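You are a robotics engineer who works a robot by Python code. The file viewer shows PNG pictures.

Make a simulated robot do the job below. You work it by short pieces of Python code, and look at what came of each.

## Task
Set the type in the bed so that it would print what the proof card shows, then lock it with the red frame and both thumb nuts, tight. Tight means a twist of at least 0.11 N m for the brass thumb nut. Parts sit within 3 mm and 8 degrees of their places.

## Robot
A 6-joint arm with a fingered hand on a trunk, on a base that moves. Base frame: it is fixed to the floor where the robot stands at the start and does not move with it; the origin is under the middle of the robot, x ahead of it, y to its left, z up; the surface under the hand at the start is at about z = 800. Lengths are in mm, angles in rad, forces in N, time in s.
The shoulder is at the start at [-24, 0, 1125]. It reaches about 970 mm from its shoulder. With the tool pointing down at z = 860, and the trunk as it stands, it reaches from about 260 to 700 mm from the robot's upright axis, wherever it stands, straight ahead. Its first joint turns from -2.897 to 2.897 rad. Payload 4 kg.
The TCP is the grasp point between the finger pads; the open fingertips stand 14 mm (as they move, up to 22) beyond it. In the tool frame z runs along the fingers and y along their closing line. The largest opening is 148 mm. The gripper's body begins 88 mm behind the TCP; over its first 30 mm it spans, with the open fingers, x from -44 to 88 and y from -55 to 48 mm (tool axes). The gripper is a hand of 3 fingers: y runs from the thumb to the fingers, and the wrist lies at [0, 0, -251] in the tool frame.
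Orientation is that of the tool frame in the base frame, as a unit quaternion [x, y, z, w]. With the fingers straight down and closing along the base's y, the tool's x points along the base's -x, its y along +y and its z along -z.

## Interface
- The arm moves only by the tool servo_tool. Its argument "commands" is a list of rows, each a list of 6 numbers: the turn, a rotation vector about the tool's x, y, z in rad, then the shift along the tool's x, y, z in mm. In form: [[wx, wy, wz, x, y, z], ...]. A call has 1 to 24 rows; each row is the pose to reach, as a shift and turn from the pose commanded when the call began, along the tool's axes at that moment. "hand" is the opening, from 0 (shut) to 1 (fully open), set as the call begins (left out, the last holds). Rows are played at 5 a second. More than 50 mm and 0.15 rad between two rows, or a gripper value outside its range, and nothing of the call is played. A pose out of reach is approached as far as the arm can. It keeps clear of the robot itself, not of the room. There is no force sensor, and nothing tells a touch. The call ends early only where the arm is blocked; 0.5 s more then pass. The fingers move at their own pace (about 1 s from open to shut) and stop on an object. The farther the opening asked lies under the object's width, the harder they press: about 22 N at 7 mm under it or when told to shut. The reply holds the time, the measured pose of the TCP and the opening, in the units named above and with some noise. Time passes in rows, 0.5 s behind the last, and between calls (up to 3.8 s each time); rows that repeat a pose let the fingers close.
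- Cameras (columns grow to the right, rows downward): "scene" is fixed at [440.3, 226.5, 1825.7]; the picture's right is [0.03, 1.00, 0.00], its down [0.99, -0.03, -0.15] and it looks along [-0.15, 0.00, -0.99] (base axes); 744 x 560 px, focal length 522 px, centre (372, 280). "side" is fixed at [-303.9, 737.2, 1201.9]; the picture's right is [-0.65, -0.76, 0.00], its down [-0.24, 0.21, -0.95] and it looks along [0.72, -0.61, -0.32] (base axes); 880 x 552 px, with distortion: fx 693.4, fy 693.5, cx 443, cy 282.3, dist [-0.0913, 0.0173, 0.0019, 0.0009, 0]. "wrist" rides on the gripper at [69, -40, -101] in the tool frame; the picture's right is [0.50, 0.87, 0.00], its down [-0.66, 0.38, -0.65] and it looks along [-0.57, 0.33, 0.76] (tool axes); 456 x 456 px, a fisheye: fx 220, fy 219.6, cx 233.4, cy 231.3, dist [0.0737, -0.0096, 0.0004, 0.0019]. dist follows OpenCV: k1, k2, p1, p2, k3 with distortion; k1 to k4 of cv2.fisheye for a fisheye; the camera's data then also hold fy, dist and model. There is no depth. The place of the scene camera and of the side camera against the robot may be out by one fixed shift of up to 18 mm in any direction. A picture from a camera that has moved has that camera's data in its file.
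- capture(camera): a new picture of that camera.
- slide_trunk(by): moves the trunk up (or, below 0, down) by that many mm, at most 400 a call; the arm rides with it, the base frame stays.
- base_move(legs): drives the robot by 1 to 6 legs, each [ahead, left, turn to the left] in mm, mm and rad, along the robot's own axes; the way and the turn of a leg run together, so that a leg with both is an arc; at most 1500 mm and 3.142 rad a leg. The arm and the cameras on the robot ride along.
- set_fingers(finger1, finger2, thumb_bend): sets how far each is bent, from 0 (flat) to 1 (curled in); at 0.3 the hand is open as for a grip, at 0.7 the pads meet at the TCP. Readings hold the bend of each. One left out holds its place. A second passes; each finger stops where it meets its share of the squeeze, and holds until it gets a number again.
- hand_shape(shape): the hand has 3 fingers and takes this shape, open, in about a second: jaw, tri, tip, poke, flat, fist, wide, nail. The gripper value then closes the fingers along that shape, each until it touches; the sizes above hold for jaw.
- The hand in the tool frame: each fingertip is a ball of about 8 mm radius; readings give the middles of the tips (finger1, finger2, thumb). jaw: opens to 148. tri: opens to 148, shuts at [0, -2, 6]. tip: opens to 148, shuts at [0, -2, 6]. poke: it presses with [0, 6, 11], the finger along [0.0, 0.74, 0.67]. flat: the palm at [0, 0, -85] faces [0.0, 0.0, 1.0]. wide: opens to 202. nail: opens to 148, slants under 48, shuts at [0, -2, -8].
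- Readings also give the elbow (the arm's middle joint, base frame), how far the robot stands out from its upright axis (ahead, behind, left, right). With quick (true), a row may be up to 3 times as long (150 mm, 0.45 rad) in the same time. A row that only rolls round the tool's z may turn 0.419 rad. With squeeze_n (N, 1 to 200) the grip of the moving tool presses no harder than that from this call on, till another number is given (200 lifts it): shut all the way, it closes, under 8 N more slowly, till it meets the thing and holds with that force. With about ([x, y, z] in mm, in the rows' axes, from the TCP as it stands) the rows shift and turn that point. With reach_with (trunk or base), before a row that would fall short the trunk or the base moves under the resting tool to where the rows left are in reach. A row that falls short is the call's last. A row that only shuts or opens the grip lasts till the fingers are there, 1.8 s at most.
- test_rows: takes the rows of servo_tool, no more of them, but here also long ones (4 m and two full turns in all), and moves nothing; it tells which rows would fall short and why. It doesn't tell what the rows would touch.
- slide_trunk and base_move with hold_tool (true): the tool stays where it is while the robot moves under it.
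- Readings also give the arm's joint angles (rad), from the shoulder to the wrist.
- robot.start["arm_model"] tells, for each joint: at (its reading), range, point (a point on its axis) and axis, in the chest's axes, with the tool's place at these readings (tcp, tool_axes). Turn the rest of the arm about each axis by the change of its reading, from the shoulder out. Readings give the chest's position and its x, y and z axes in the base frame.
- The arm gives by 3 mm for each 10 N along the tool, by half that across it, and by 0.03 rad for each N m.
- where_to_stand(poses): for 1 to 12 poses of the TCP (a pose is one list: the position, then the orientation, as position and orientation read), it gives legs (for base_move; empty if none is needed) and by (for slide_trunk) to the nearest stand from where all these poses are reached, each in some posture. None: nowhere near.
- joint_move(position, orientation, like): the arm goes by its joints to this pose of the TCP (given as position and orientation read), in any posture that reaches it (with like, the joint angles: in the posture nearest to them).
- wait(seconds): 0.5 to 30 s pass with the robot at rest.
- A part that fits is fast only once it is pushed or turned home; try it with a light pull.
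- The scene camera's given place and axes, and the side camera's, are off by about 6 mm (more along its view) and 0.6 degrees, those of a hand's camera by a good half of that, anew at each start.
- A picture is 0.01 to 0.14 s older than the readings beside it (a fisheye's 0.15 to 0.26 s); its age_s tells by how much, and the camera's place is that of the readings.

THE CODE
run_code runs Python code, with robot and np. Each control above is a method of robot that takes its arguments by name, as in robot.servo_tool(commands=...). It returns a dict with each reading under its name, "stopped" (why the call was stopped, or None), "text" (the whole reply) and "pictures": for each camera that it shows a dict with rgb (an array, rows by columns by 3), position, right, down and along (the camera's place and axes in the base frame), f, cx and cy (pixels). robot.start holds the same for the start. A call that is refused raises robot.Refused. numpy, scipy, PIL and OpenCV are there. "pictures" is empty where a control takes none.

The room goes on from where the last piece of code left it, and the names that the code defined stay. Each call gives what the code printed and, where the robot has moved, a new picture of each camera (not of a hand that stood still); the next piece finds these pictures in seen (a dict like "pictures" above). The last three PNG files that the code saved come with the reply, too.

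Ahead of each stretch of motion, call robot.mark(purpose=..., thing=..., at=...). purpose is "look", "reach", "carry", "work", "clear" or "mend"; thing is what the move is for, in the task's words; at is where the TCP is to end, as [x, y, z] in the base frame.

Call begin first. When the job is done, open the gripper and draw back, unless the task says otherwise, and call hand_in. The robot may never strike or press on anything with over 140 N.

Request:
begin()

```text
The code runs in /workdir/runs/start0.
clock: 0.0
position: [265.2, 222.7, 1137.0]
orientation: [0.0, 1.0, 0.0, 0.001]
finger_gap: 147.8
shape: jaw
bend: [0.3, 0.3, 0.3]
fingertips: [[70.8, 40.9, 5.5], [-71.2, 41.0, 6.2], [-0.2, -82.8, 6.5]]
joint angles: [-0.724, -0.11, 0.0, 2.016, -0.096, 1.138, -0.81]
elbow: [22.2, -2.7, 1499.5]
trunk travel left (down, up): [-275.0, 42.0]
robot x, y, heading: [-0.2, 0.6, 0.002]
stands out: [347.0, 278.0, 334.0, 260.0]
chest position: [-54.5, 0.3, 1129.8]
chest axes: [[0.9912, 0.0, -0.1322], [0.0, 1.0, 0.0], [0.1322, 0.0, 0.9912]]
at 0 s; pictures: scene, wrist, side
```

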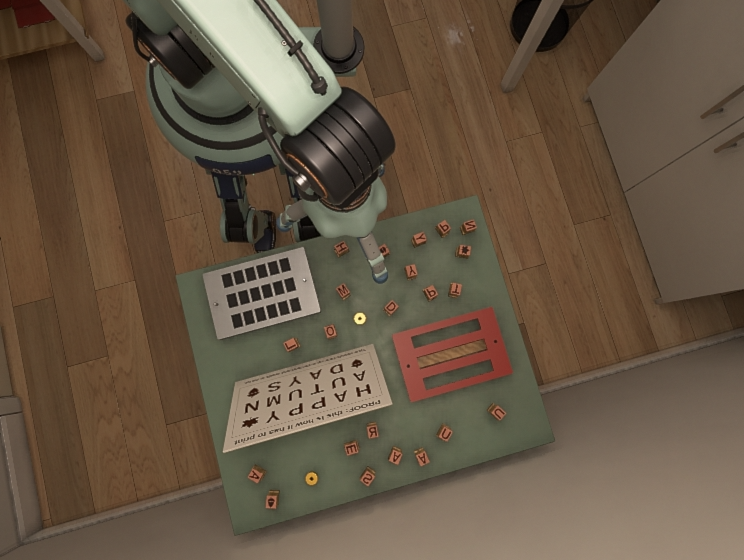

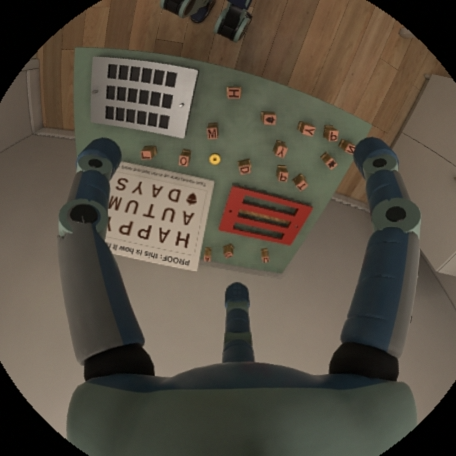

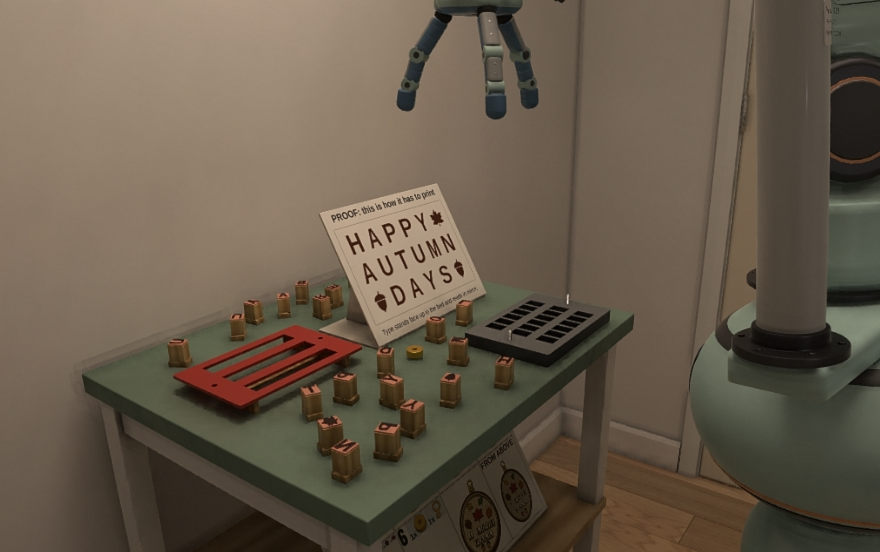

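```python
import cv2, json
from PIL import Image
print(robot.start.keys())
for k,v in robot.start.items():
    if k!='pictures': print(k, v)
P=robot.start['pictures']
for k,v in P.items():
    print(k,{a:b for a,b in v.items() if a!='rgb'}, v['rgb'].shape)
def crop(rgb,x0,y0,x1,y1,s,name):
    im=cv2.resize(rgb[y0:y1,x0:x1],None,fx=s,fy=s,interpolation=cv2.INTER_CUBIC)
    Image.fromarray(im).save(name)
crop(P['scene']['rgb'],170,180,570,550,3.5,'a.png')
crop(P['side']['rgb'],130,160,650,500,2.6,'b.png')
crop(P['wrist']['rgb'],70,30,380,290,4,'c.png')
```

```text
dict_keys(['stopped', 'text', 'clock', 'position', 'orientation', 'finger_gap', 'shape', 'bend', 'fingertips', 'joint angles', 'elbow', 'trunk travel left (down, up)', 'robot x, y, heading', 'stands out', 'chest position', 'chest axes', 'pictures', 'arm_model'])
stopped None
text clock: 0.0
position: [265.2, 222.7, 1137.0]
orientation: [0.0, 1.0, 0.0, 0.001]
finger_gap: 147.8
shape: jaw
bend: [0.3, 0.3, 0.3]
fingertips: [[70.8, 40.9, 5.5], [-71.2, 41.0, 6.2], [-0.2, -82.8, 6.5]]
joint angles: [-0.724, -0.11, 0.0, 2.016, -0.096, 1.138, -0.81]
elbow: [22.2, -2.7, 1499.5]
trunk travel left (down, up): [-275.0, 42.0]
robot x, y, heading: [-0.2, 0.6, 0.002]
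stands out: [347.0, 278.0, 334.0, 260.0]
chest position: [-54.5, 0.3, 1129.8]
chest axes: [[0.9912, 0.0, -0.1322], [0.0, 1.0, 0.0], [0.1322, 0.0, 0.9912]]
clock 0.0
position [265.2, 222.7, 1137.0]
orientation [0.0, 1.0, 0.0, 0.001]
finger_gap 147.8
shape jaw
bend [0.3, 0.3, 0.3]
fingertips [[70.8, 40.9, 5.5], [-71.2, 41.0, 6.2], [-0.2, -82.8, 6.5]]
joint angles [-0.724, -0.11, 0.0, 2.016, -0.096, 1.138, -0.81]
elbow [22.2, -2.7, 1499.5]
trunk travel left (down, up) [-275.0, 42.0]
robot x, y, heading [-0.2, 0.6, 0.002]
stands out [347.0, 278.0, 334.0, 260.0]
chest position [-54.5, 0.3, 1129.8]
chest axes [[0.9912, 0.0, -0.1322], [0.0, 1.0, 0.0], [0.1322, 0.0, 0.9912]]
arm_model {'at': [-0.72379, -0.10943, 0.0, 2.01533, -0.09687, 1.13761, -0.81053], 'range': [[-2.86234, 2.86234], [-1.46608, 2.05949], [0.0, 0.0], [0.03491, 2.56563], [-2.86234, 2.86234], [-2.00713, 2.00713], [-3.00197, 3.00197]], 'point': [[30.0, 0.0, -167.5], [30.0, 0.0, 0.0], [20.8, -8.1, 111.6], [27.7, -2.0, 376.3], [115.3, 75.4, 375.8], [281.6, 222.4, 298.6], [290.9, 222.4, 229.2]], 'axis': [[0.0, 0.0, -1.0], [-0.6622, 0.7493, 0.0], [0.0, 0.0, 0.0], [-0.6622, 0.7493, 0.0], [0.7076, 0.6254, -0.3289], [-0.6829, 0.7248, -0.0913], [0.1325, 0.0, -0.9912]], 'slides': [False, False, False, False, False, False, False], 'tcp': [314.8, 222.4, 50.1], 'tool_axes': [[-0.9912, 0.0001, -0.1325], [0.0001, 1.0, 0.0], [0.1325, 0.0, -0.9912]]}
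scene {'position': array([ 440.3,  226.5, 1825.7]), 'right': array([0.0309, 0.9995, 0.    ]), 'down': array([ 0.9884, -0.0306, -0.1488]), 'along': array([-0.1488,  0.0046, -0.9889]), 'f': 522.1, 'cx': 372.0, 'cy': 280.0, 'age_s': 0.048} (560, 744, 3)
wrist {'position': array([ 196.6,  183.7, 1238.4]), 'right': array([-0.4992,  0.8665, -0.0013]), 'down': array([0.6556, 0.3787, 0.6532]), 'along': array([ 0.5665,  0.3252, -0.7572]), 'f': 220.0, 'cx': 233.4, 'cy': 231.3, 'fy': 219.6, 'dist': array([ 0.0737, -0.0096,  0.0004,  0.0019]), 'model': 'fisheye', 'age_s': 0.21} (456, 456, 3)
side {'position': array([-303.9,  737.2, 1201.9]), 'right': array([-0.6468, -0.7626,  0.    ]), 'down': array([-0.2425,  0.2057, -0.9481]), 'along': array([ 0.723 , -0.6133, -0.318 ]), 'f': 693.4, 'cx': 443.0, 'cy': 282.3, 'fy': 693.5, 'dist': array([-0.0913,  0.0173,  0.0019,  0.0009,  0.    ]), 'model': 'radial', 'age_s': 0.037} (552, 880, 3)
at 0 s; pictures: a.png, b.png, c.png
```

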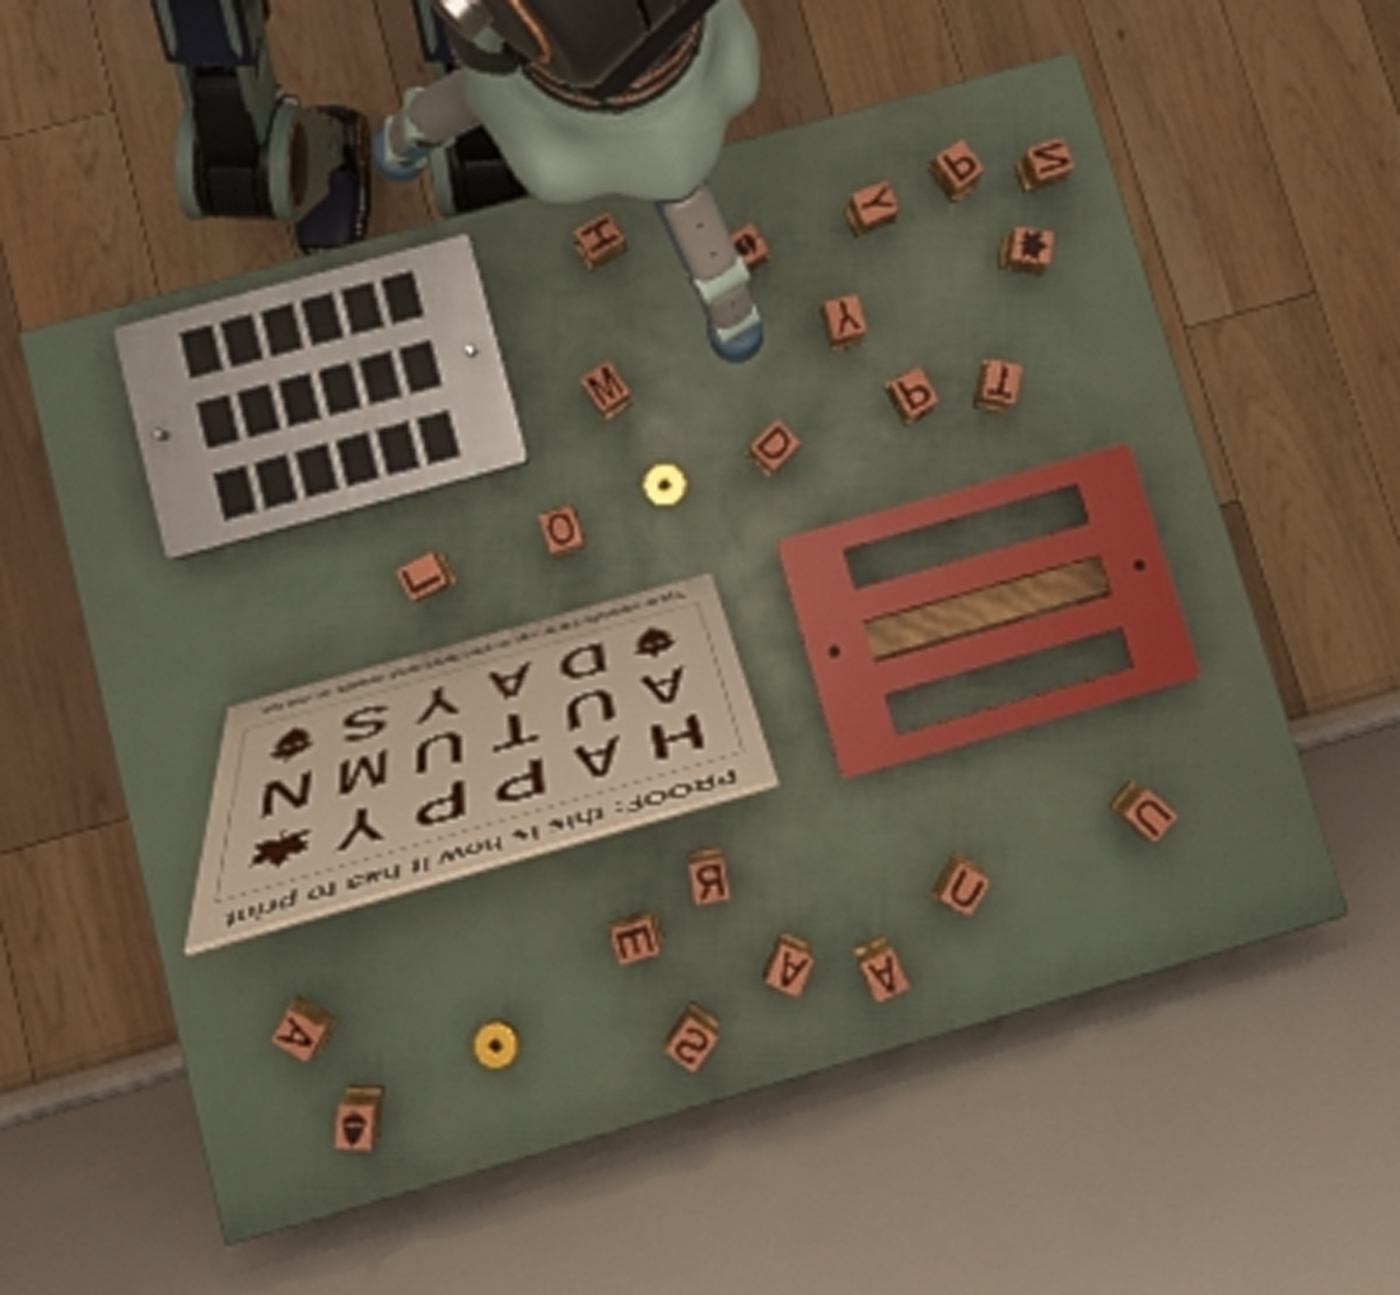

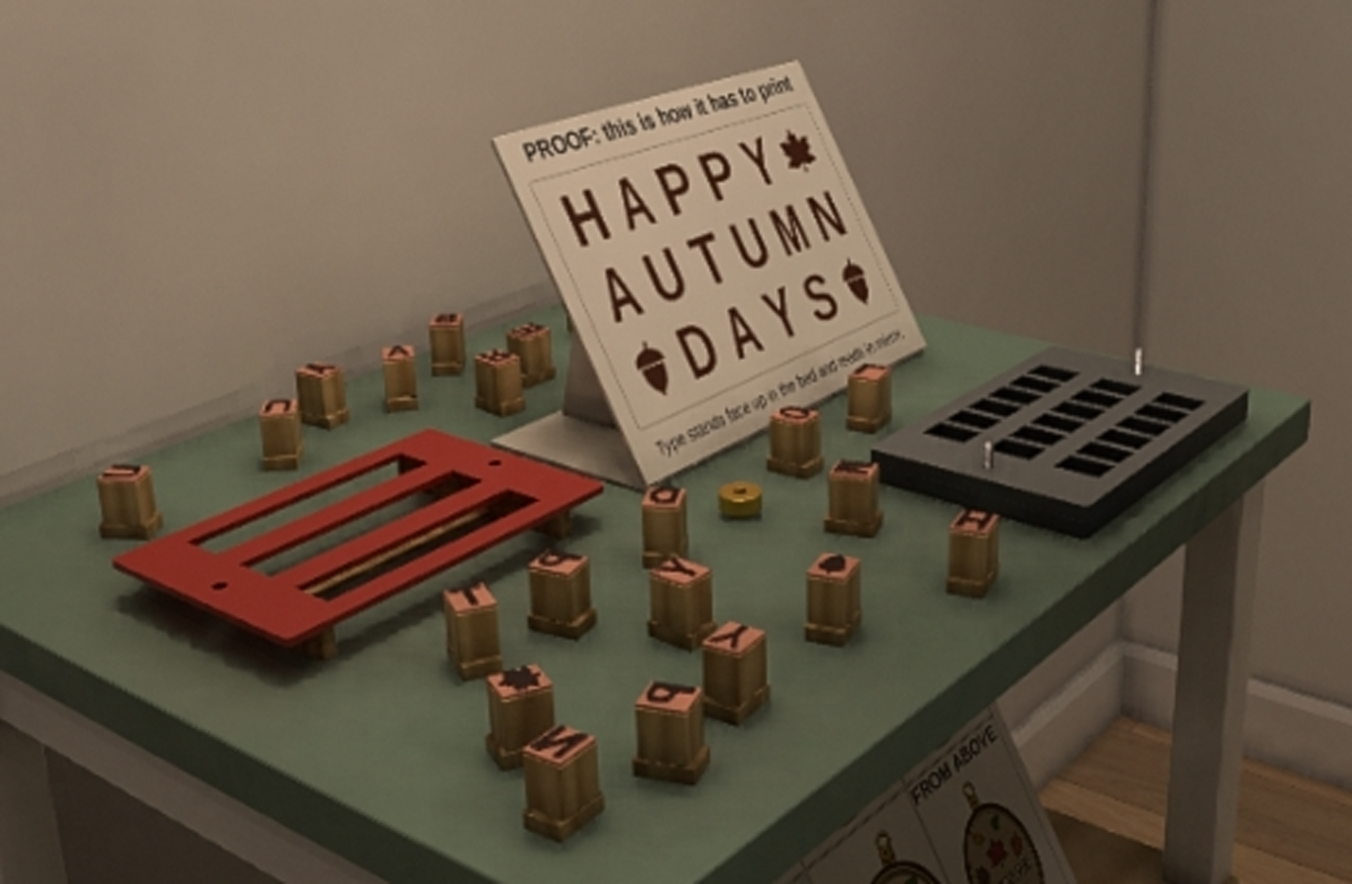

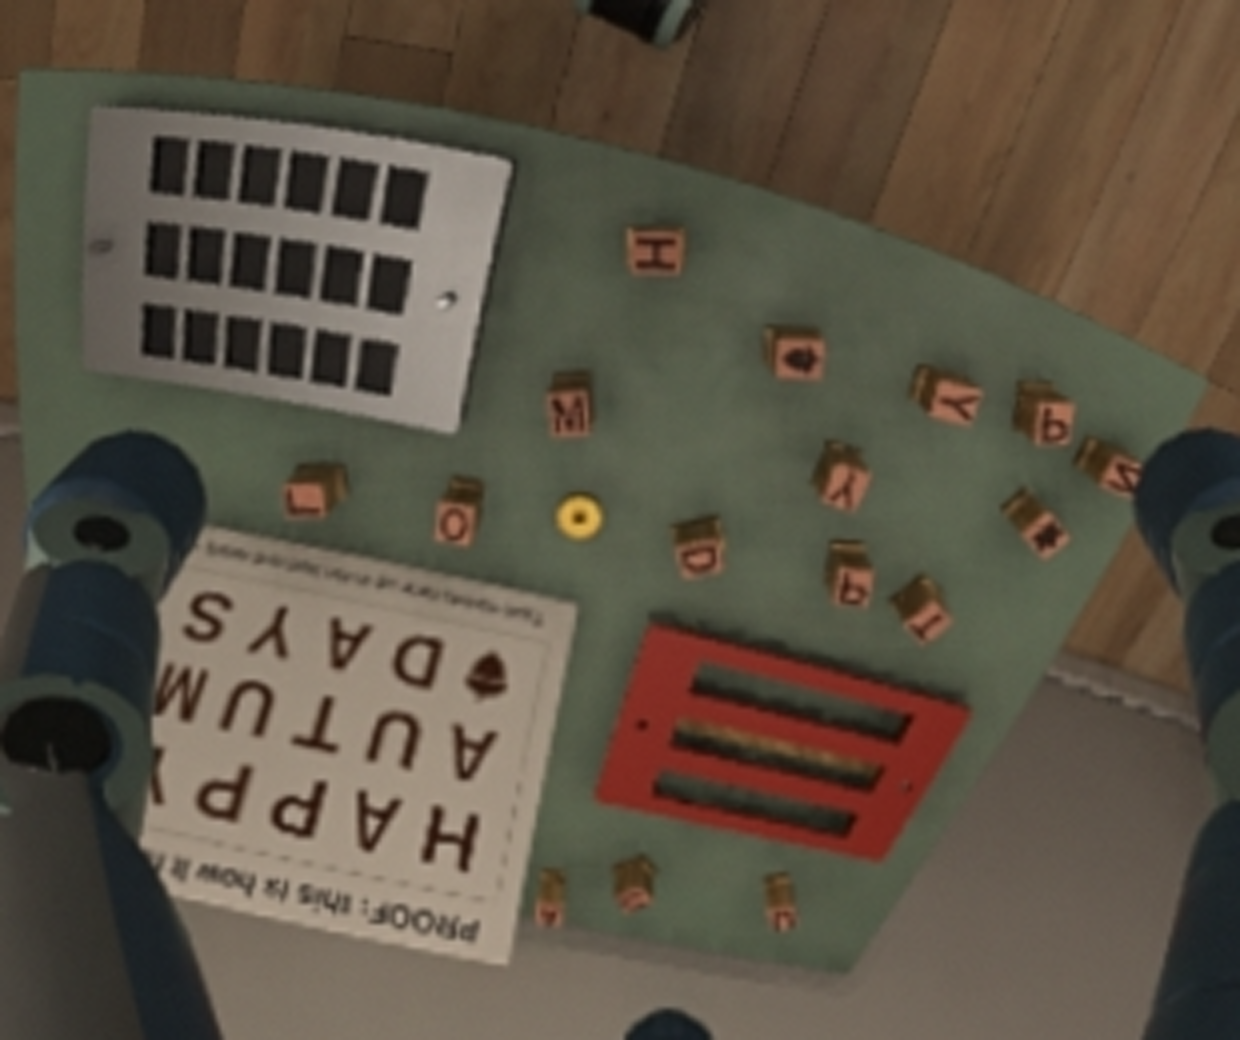

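```python
import time
def avgcap(cam,n=6):
    ims=[];ps=[];
    for i in range(n):
        r=robot.capture(camera=cam)
        p=r['pictures'][cam]; ims.append(p['rgb'].astype(np.float32)); ps.append(p)
    d=dict(ps[-1]); d['rgb']=np.mean(ims,0)
    for k in ['position','right','down','along']:
        d[k]=np.mean([p[k] for p in ps],0)
    d['r']=r
    return d
t=time.time()
S0=avgcap('scene',8); D0=avgcap('side',8); W0=avgcap('wrist',8)
print(time.time()-t)
print(W0['r']['text'])
def u8(a): return np.clip(a,0,255).astype(np.uint8)
def crop(rgb,x0,y0,x1,y1,s,name,gain=1.3,grid=None):
    im=cv2.resize(np.asarray(rgb,np.float32)[y0:y1,x0:x1],None,fx=s,fy=s,interpolation=cv2.INTER_CUBIC)
    im=u8(im*gain)
    if grid:
        im=np.ascontiguousarray(im)
        for x in range((x0//grid+1)*grid,x1,grid):
            X=int((x-x0+0.5)*s); cv2.line(im,(X,0),(X,8),(255,255,0),1); cv2.putText(im,str(x),(X-12,20),0,0.4,(255,255,0),1)
        for y in range((y0//grid+1)*grid,y1,grid):
            Y=int((y-y0+0.5)*s); cv2.line(im,(0,Y),(8,Y),(255,255,0),1); cv2.putText(im,str(y),(10,Y+4),0,0.4,(255,255,0),1)
    Image.fromarray(im).save(name)
crop(S0['rgb'],195,235,335,350,9,'a.png',grid=10)
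crop(D0['rgb'],420,280,630,400,7,'b.png',gain=1.8,grid=10)
crop(D0['rgb'],160,310,440,490,5,'c.png',gain=1.8,grid=10)
```

```text
21.470861673355103
taken
at 0 s; pictures: a.png, b.png, c.png
```

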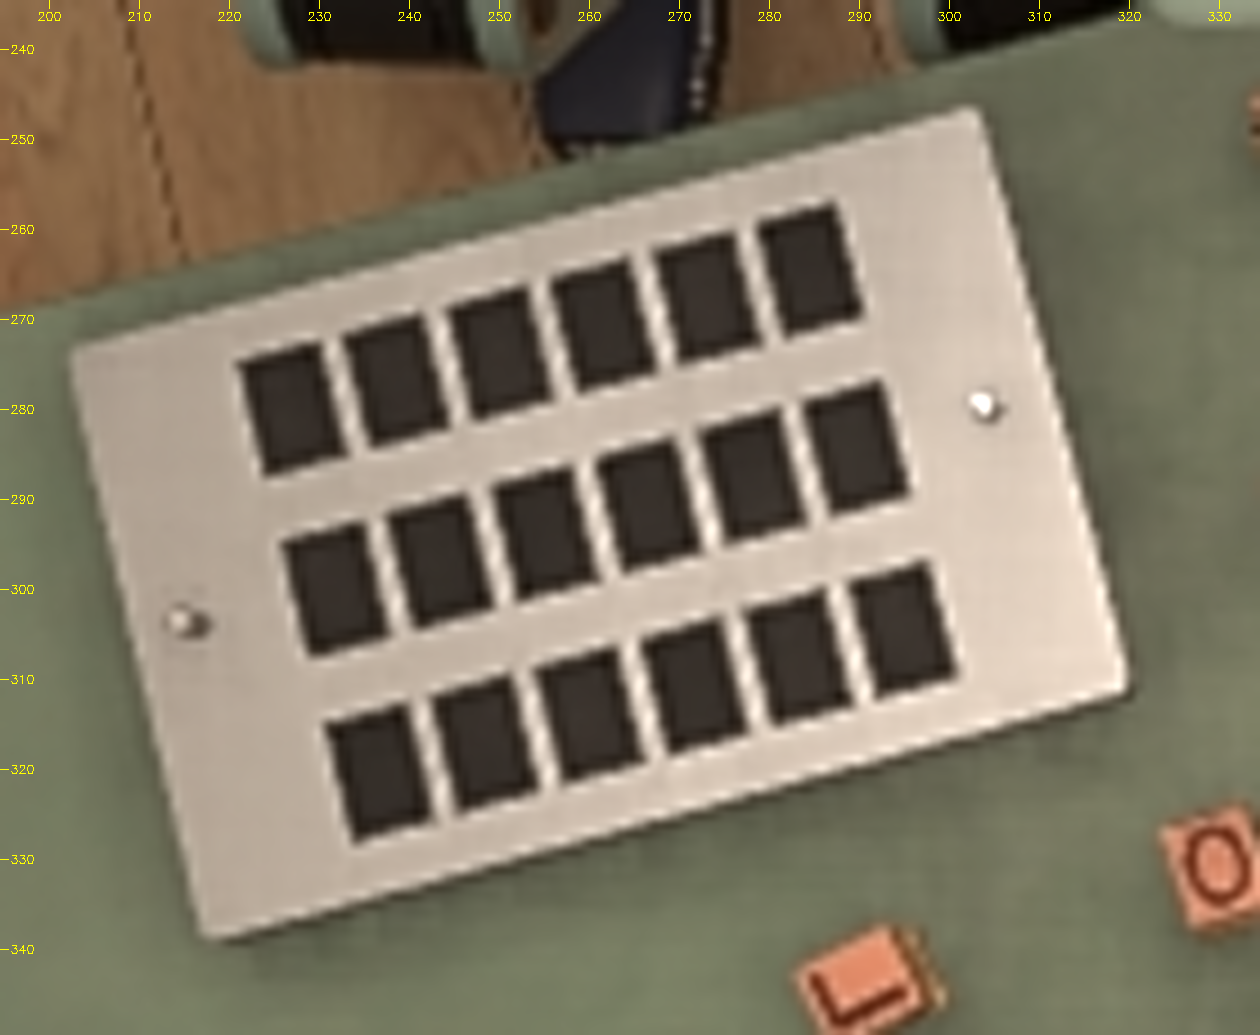

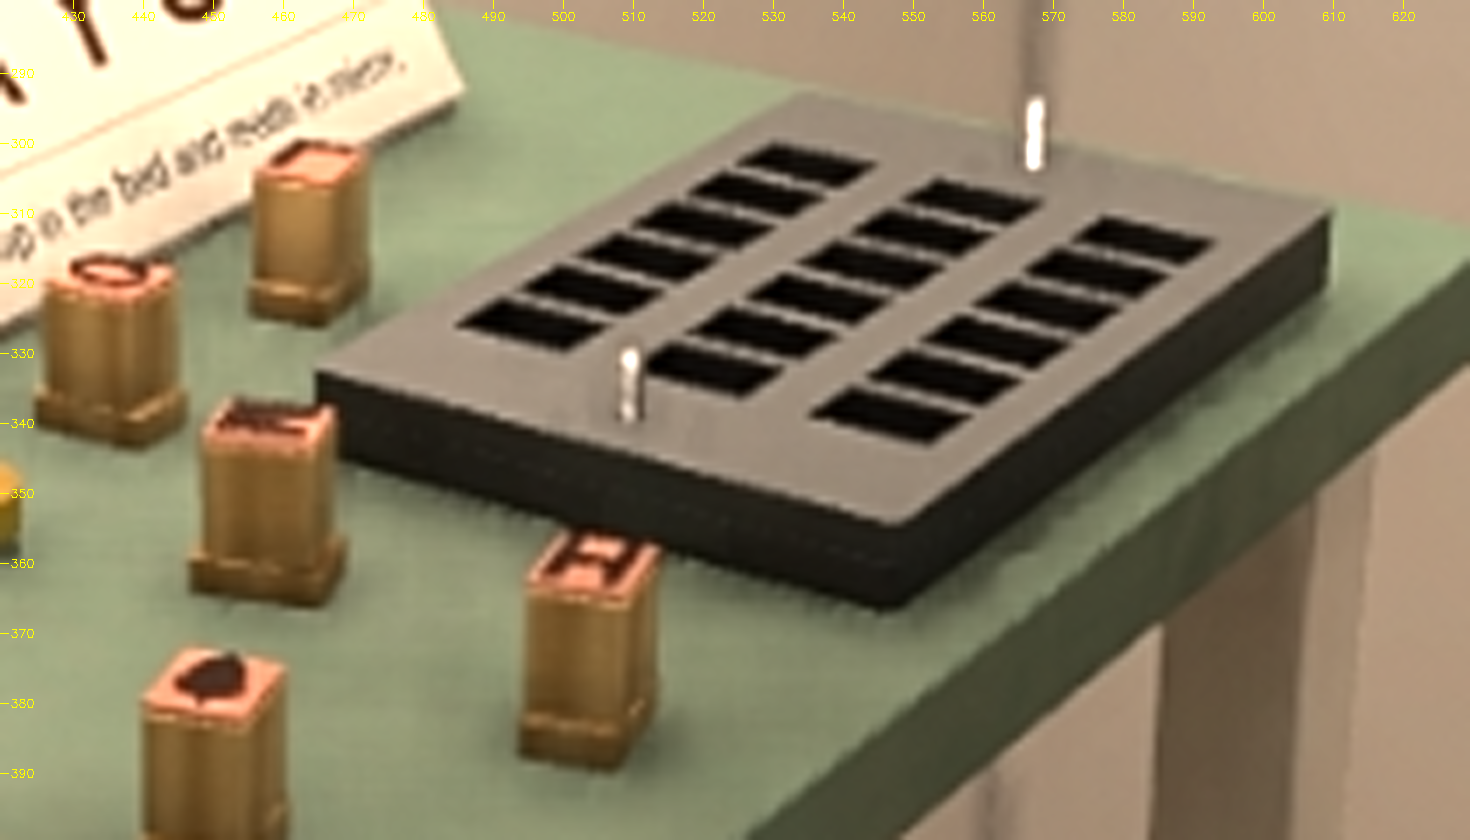

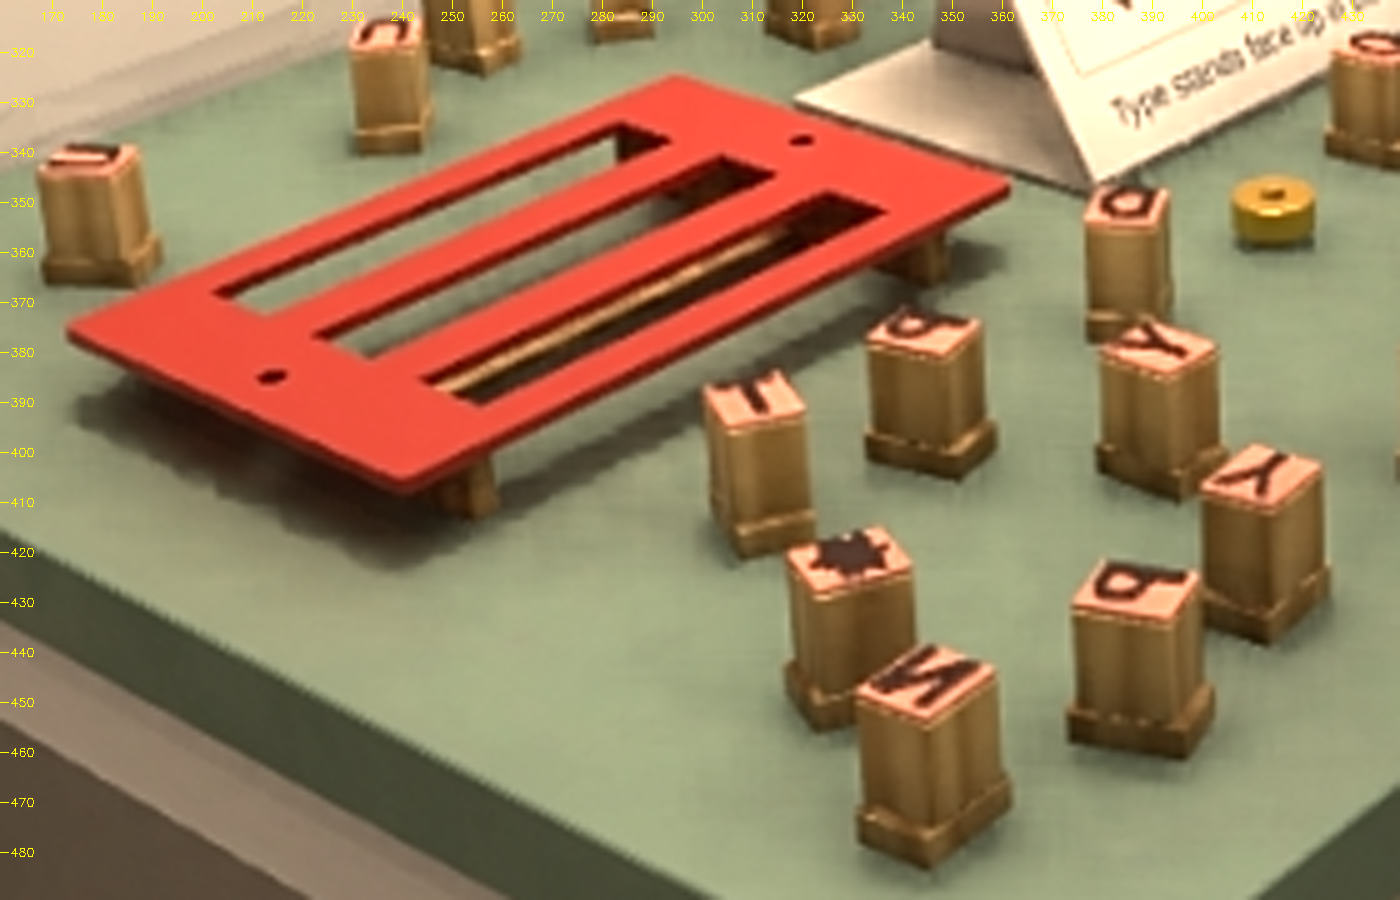

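```python
crop(S0['rgb'],320,210,490,335,8,'a.png',grid=10)
crop(S0['rgb'],235,395,520,525,5,'b.png',grid=10)
crop(S0['rgb'],380,295,530,425,8,'c.png',grid=10)
```

```text
at 0 s; pictures: a.png, b.png, c.png
```

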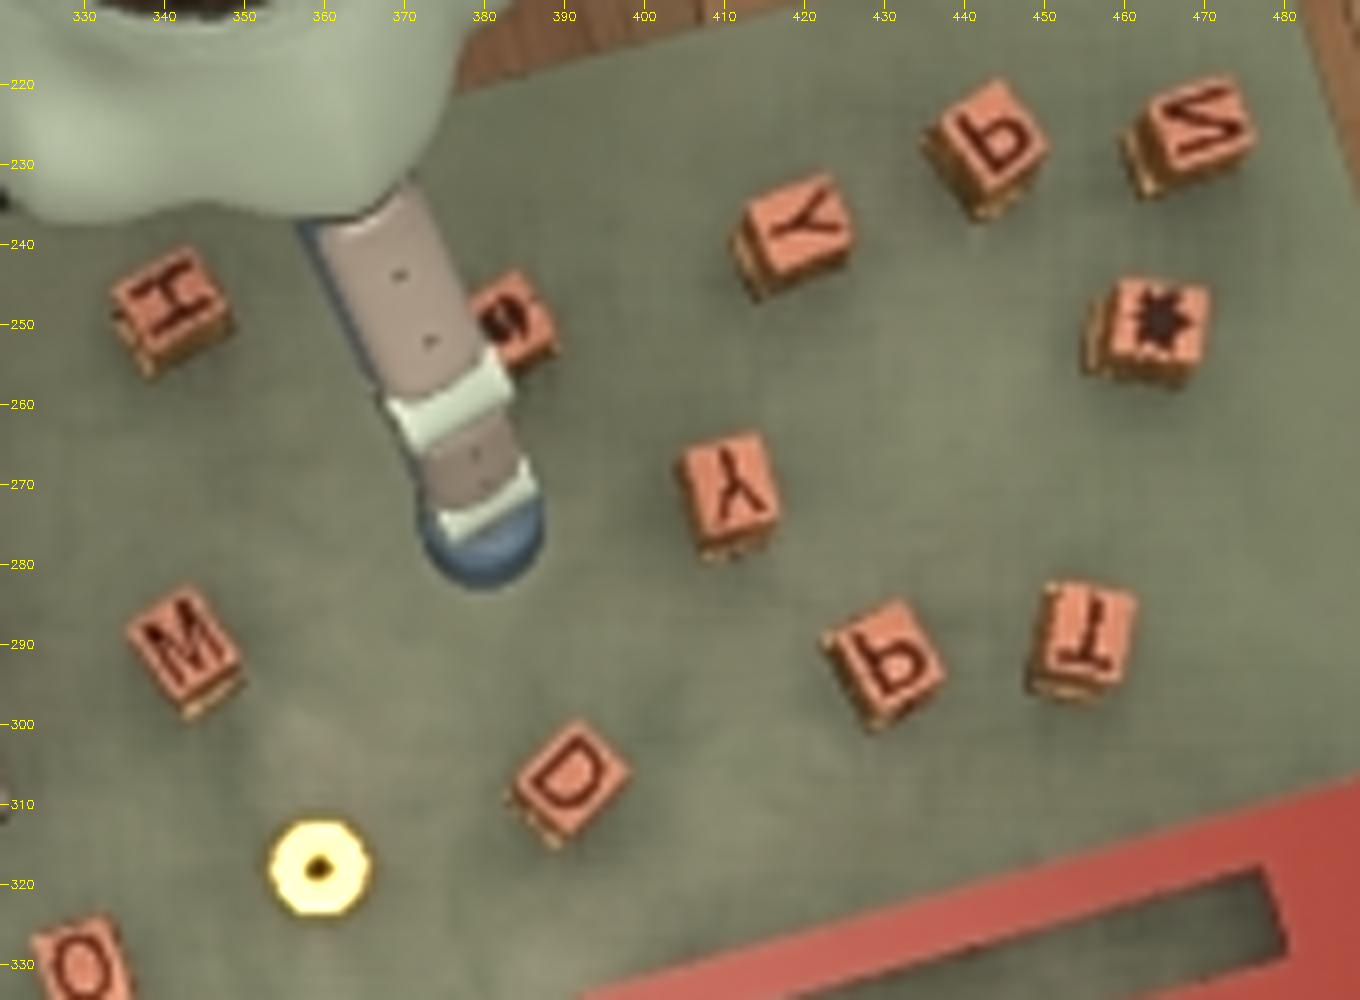

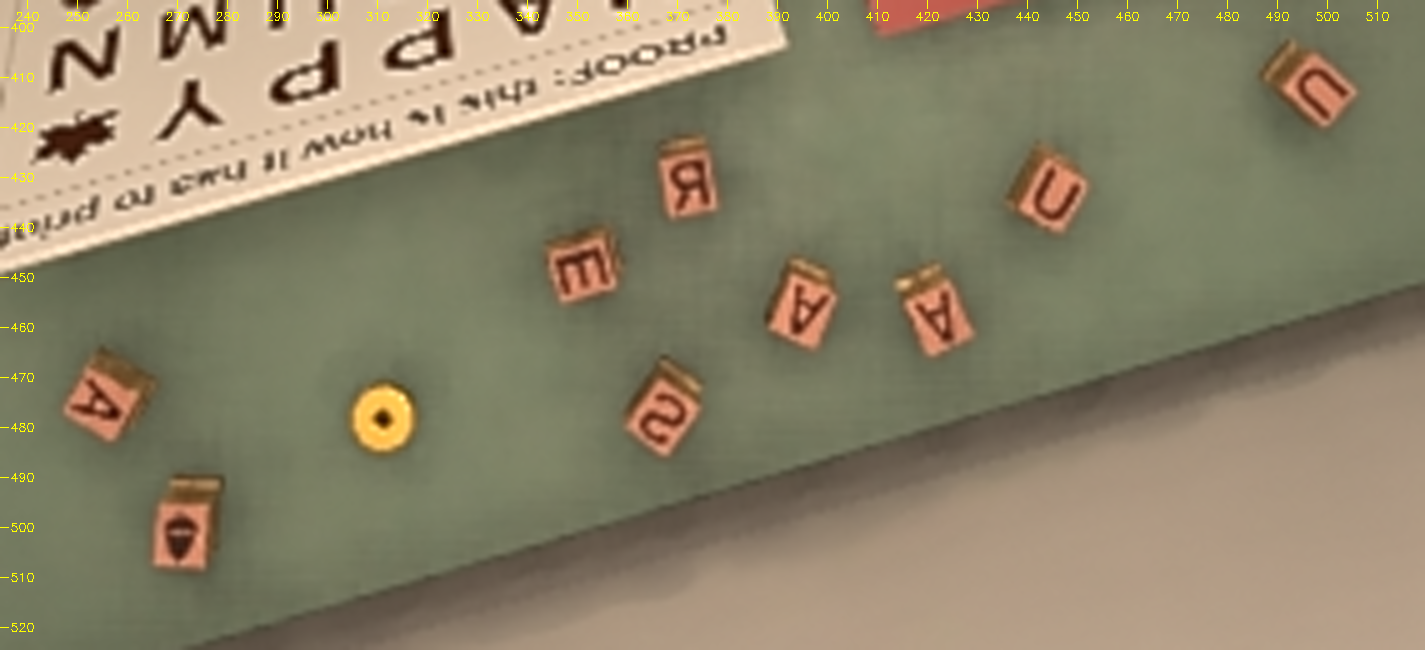

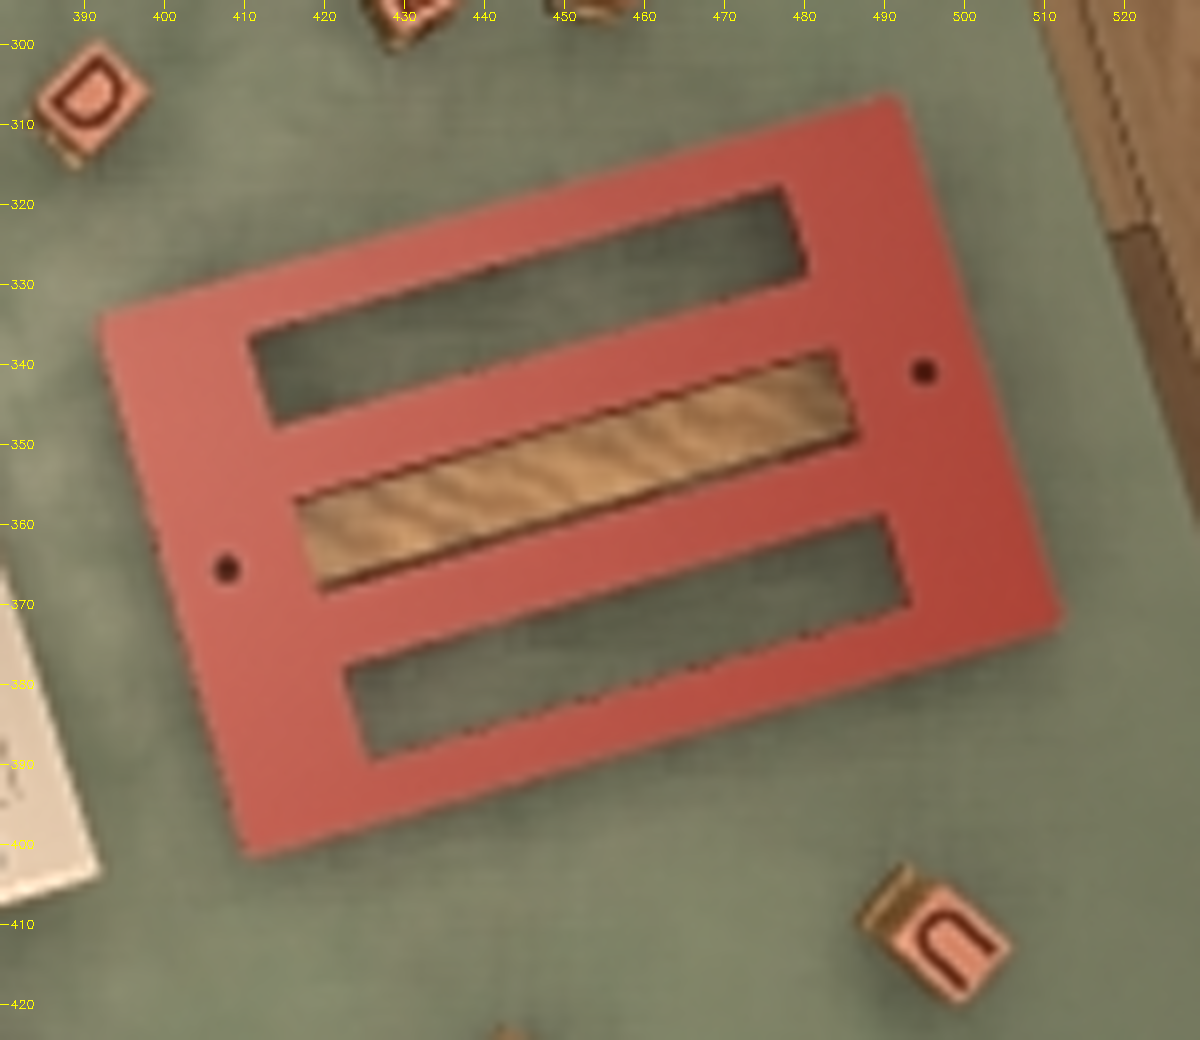

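```python
crop(W0['rgb'],70,40,230,180,8,'a.png',grid=10)
crop(W0['rgb'],190,80,380,285,6,'b.png',grid=10)
crop(D0['rgb'],210,170,500,360,5,'c.png',gain=1.4,grid=10)
```

```text
at 0 s; pictures: a.png, b.png, c.png
```

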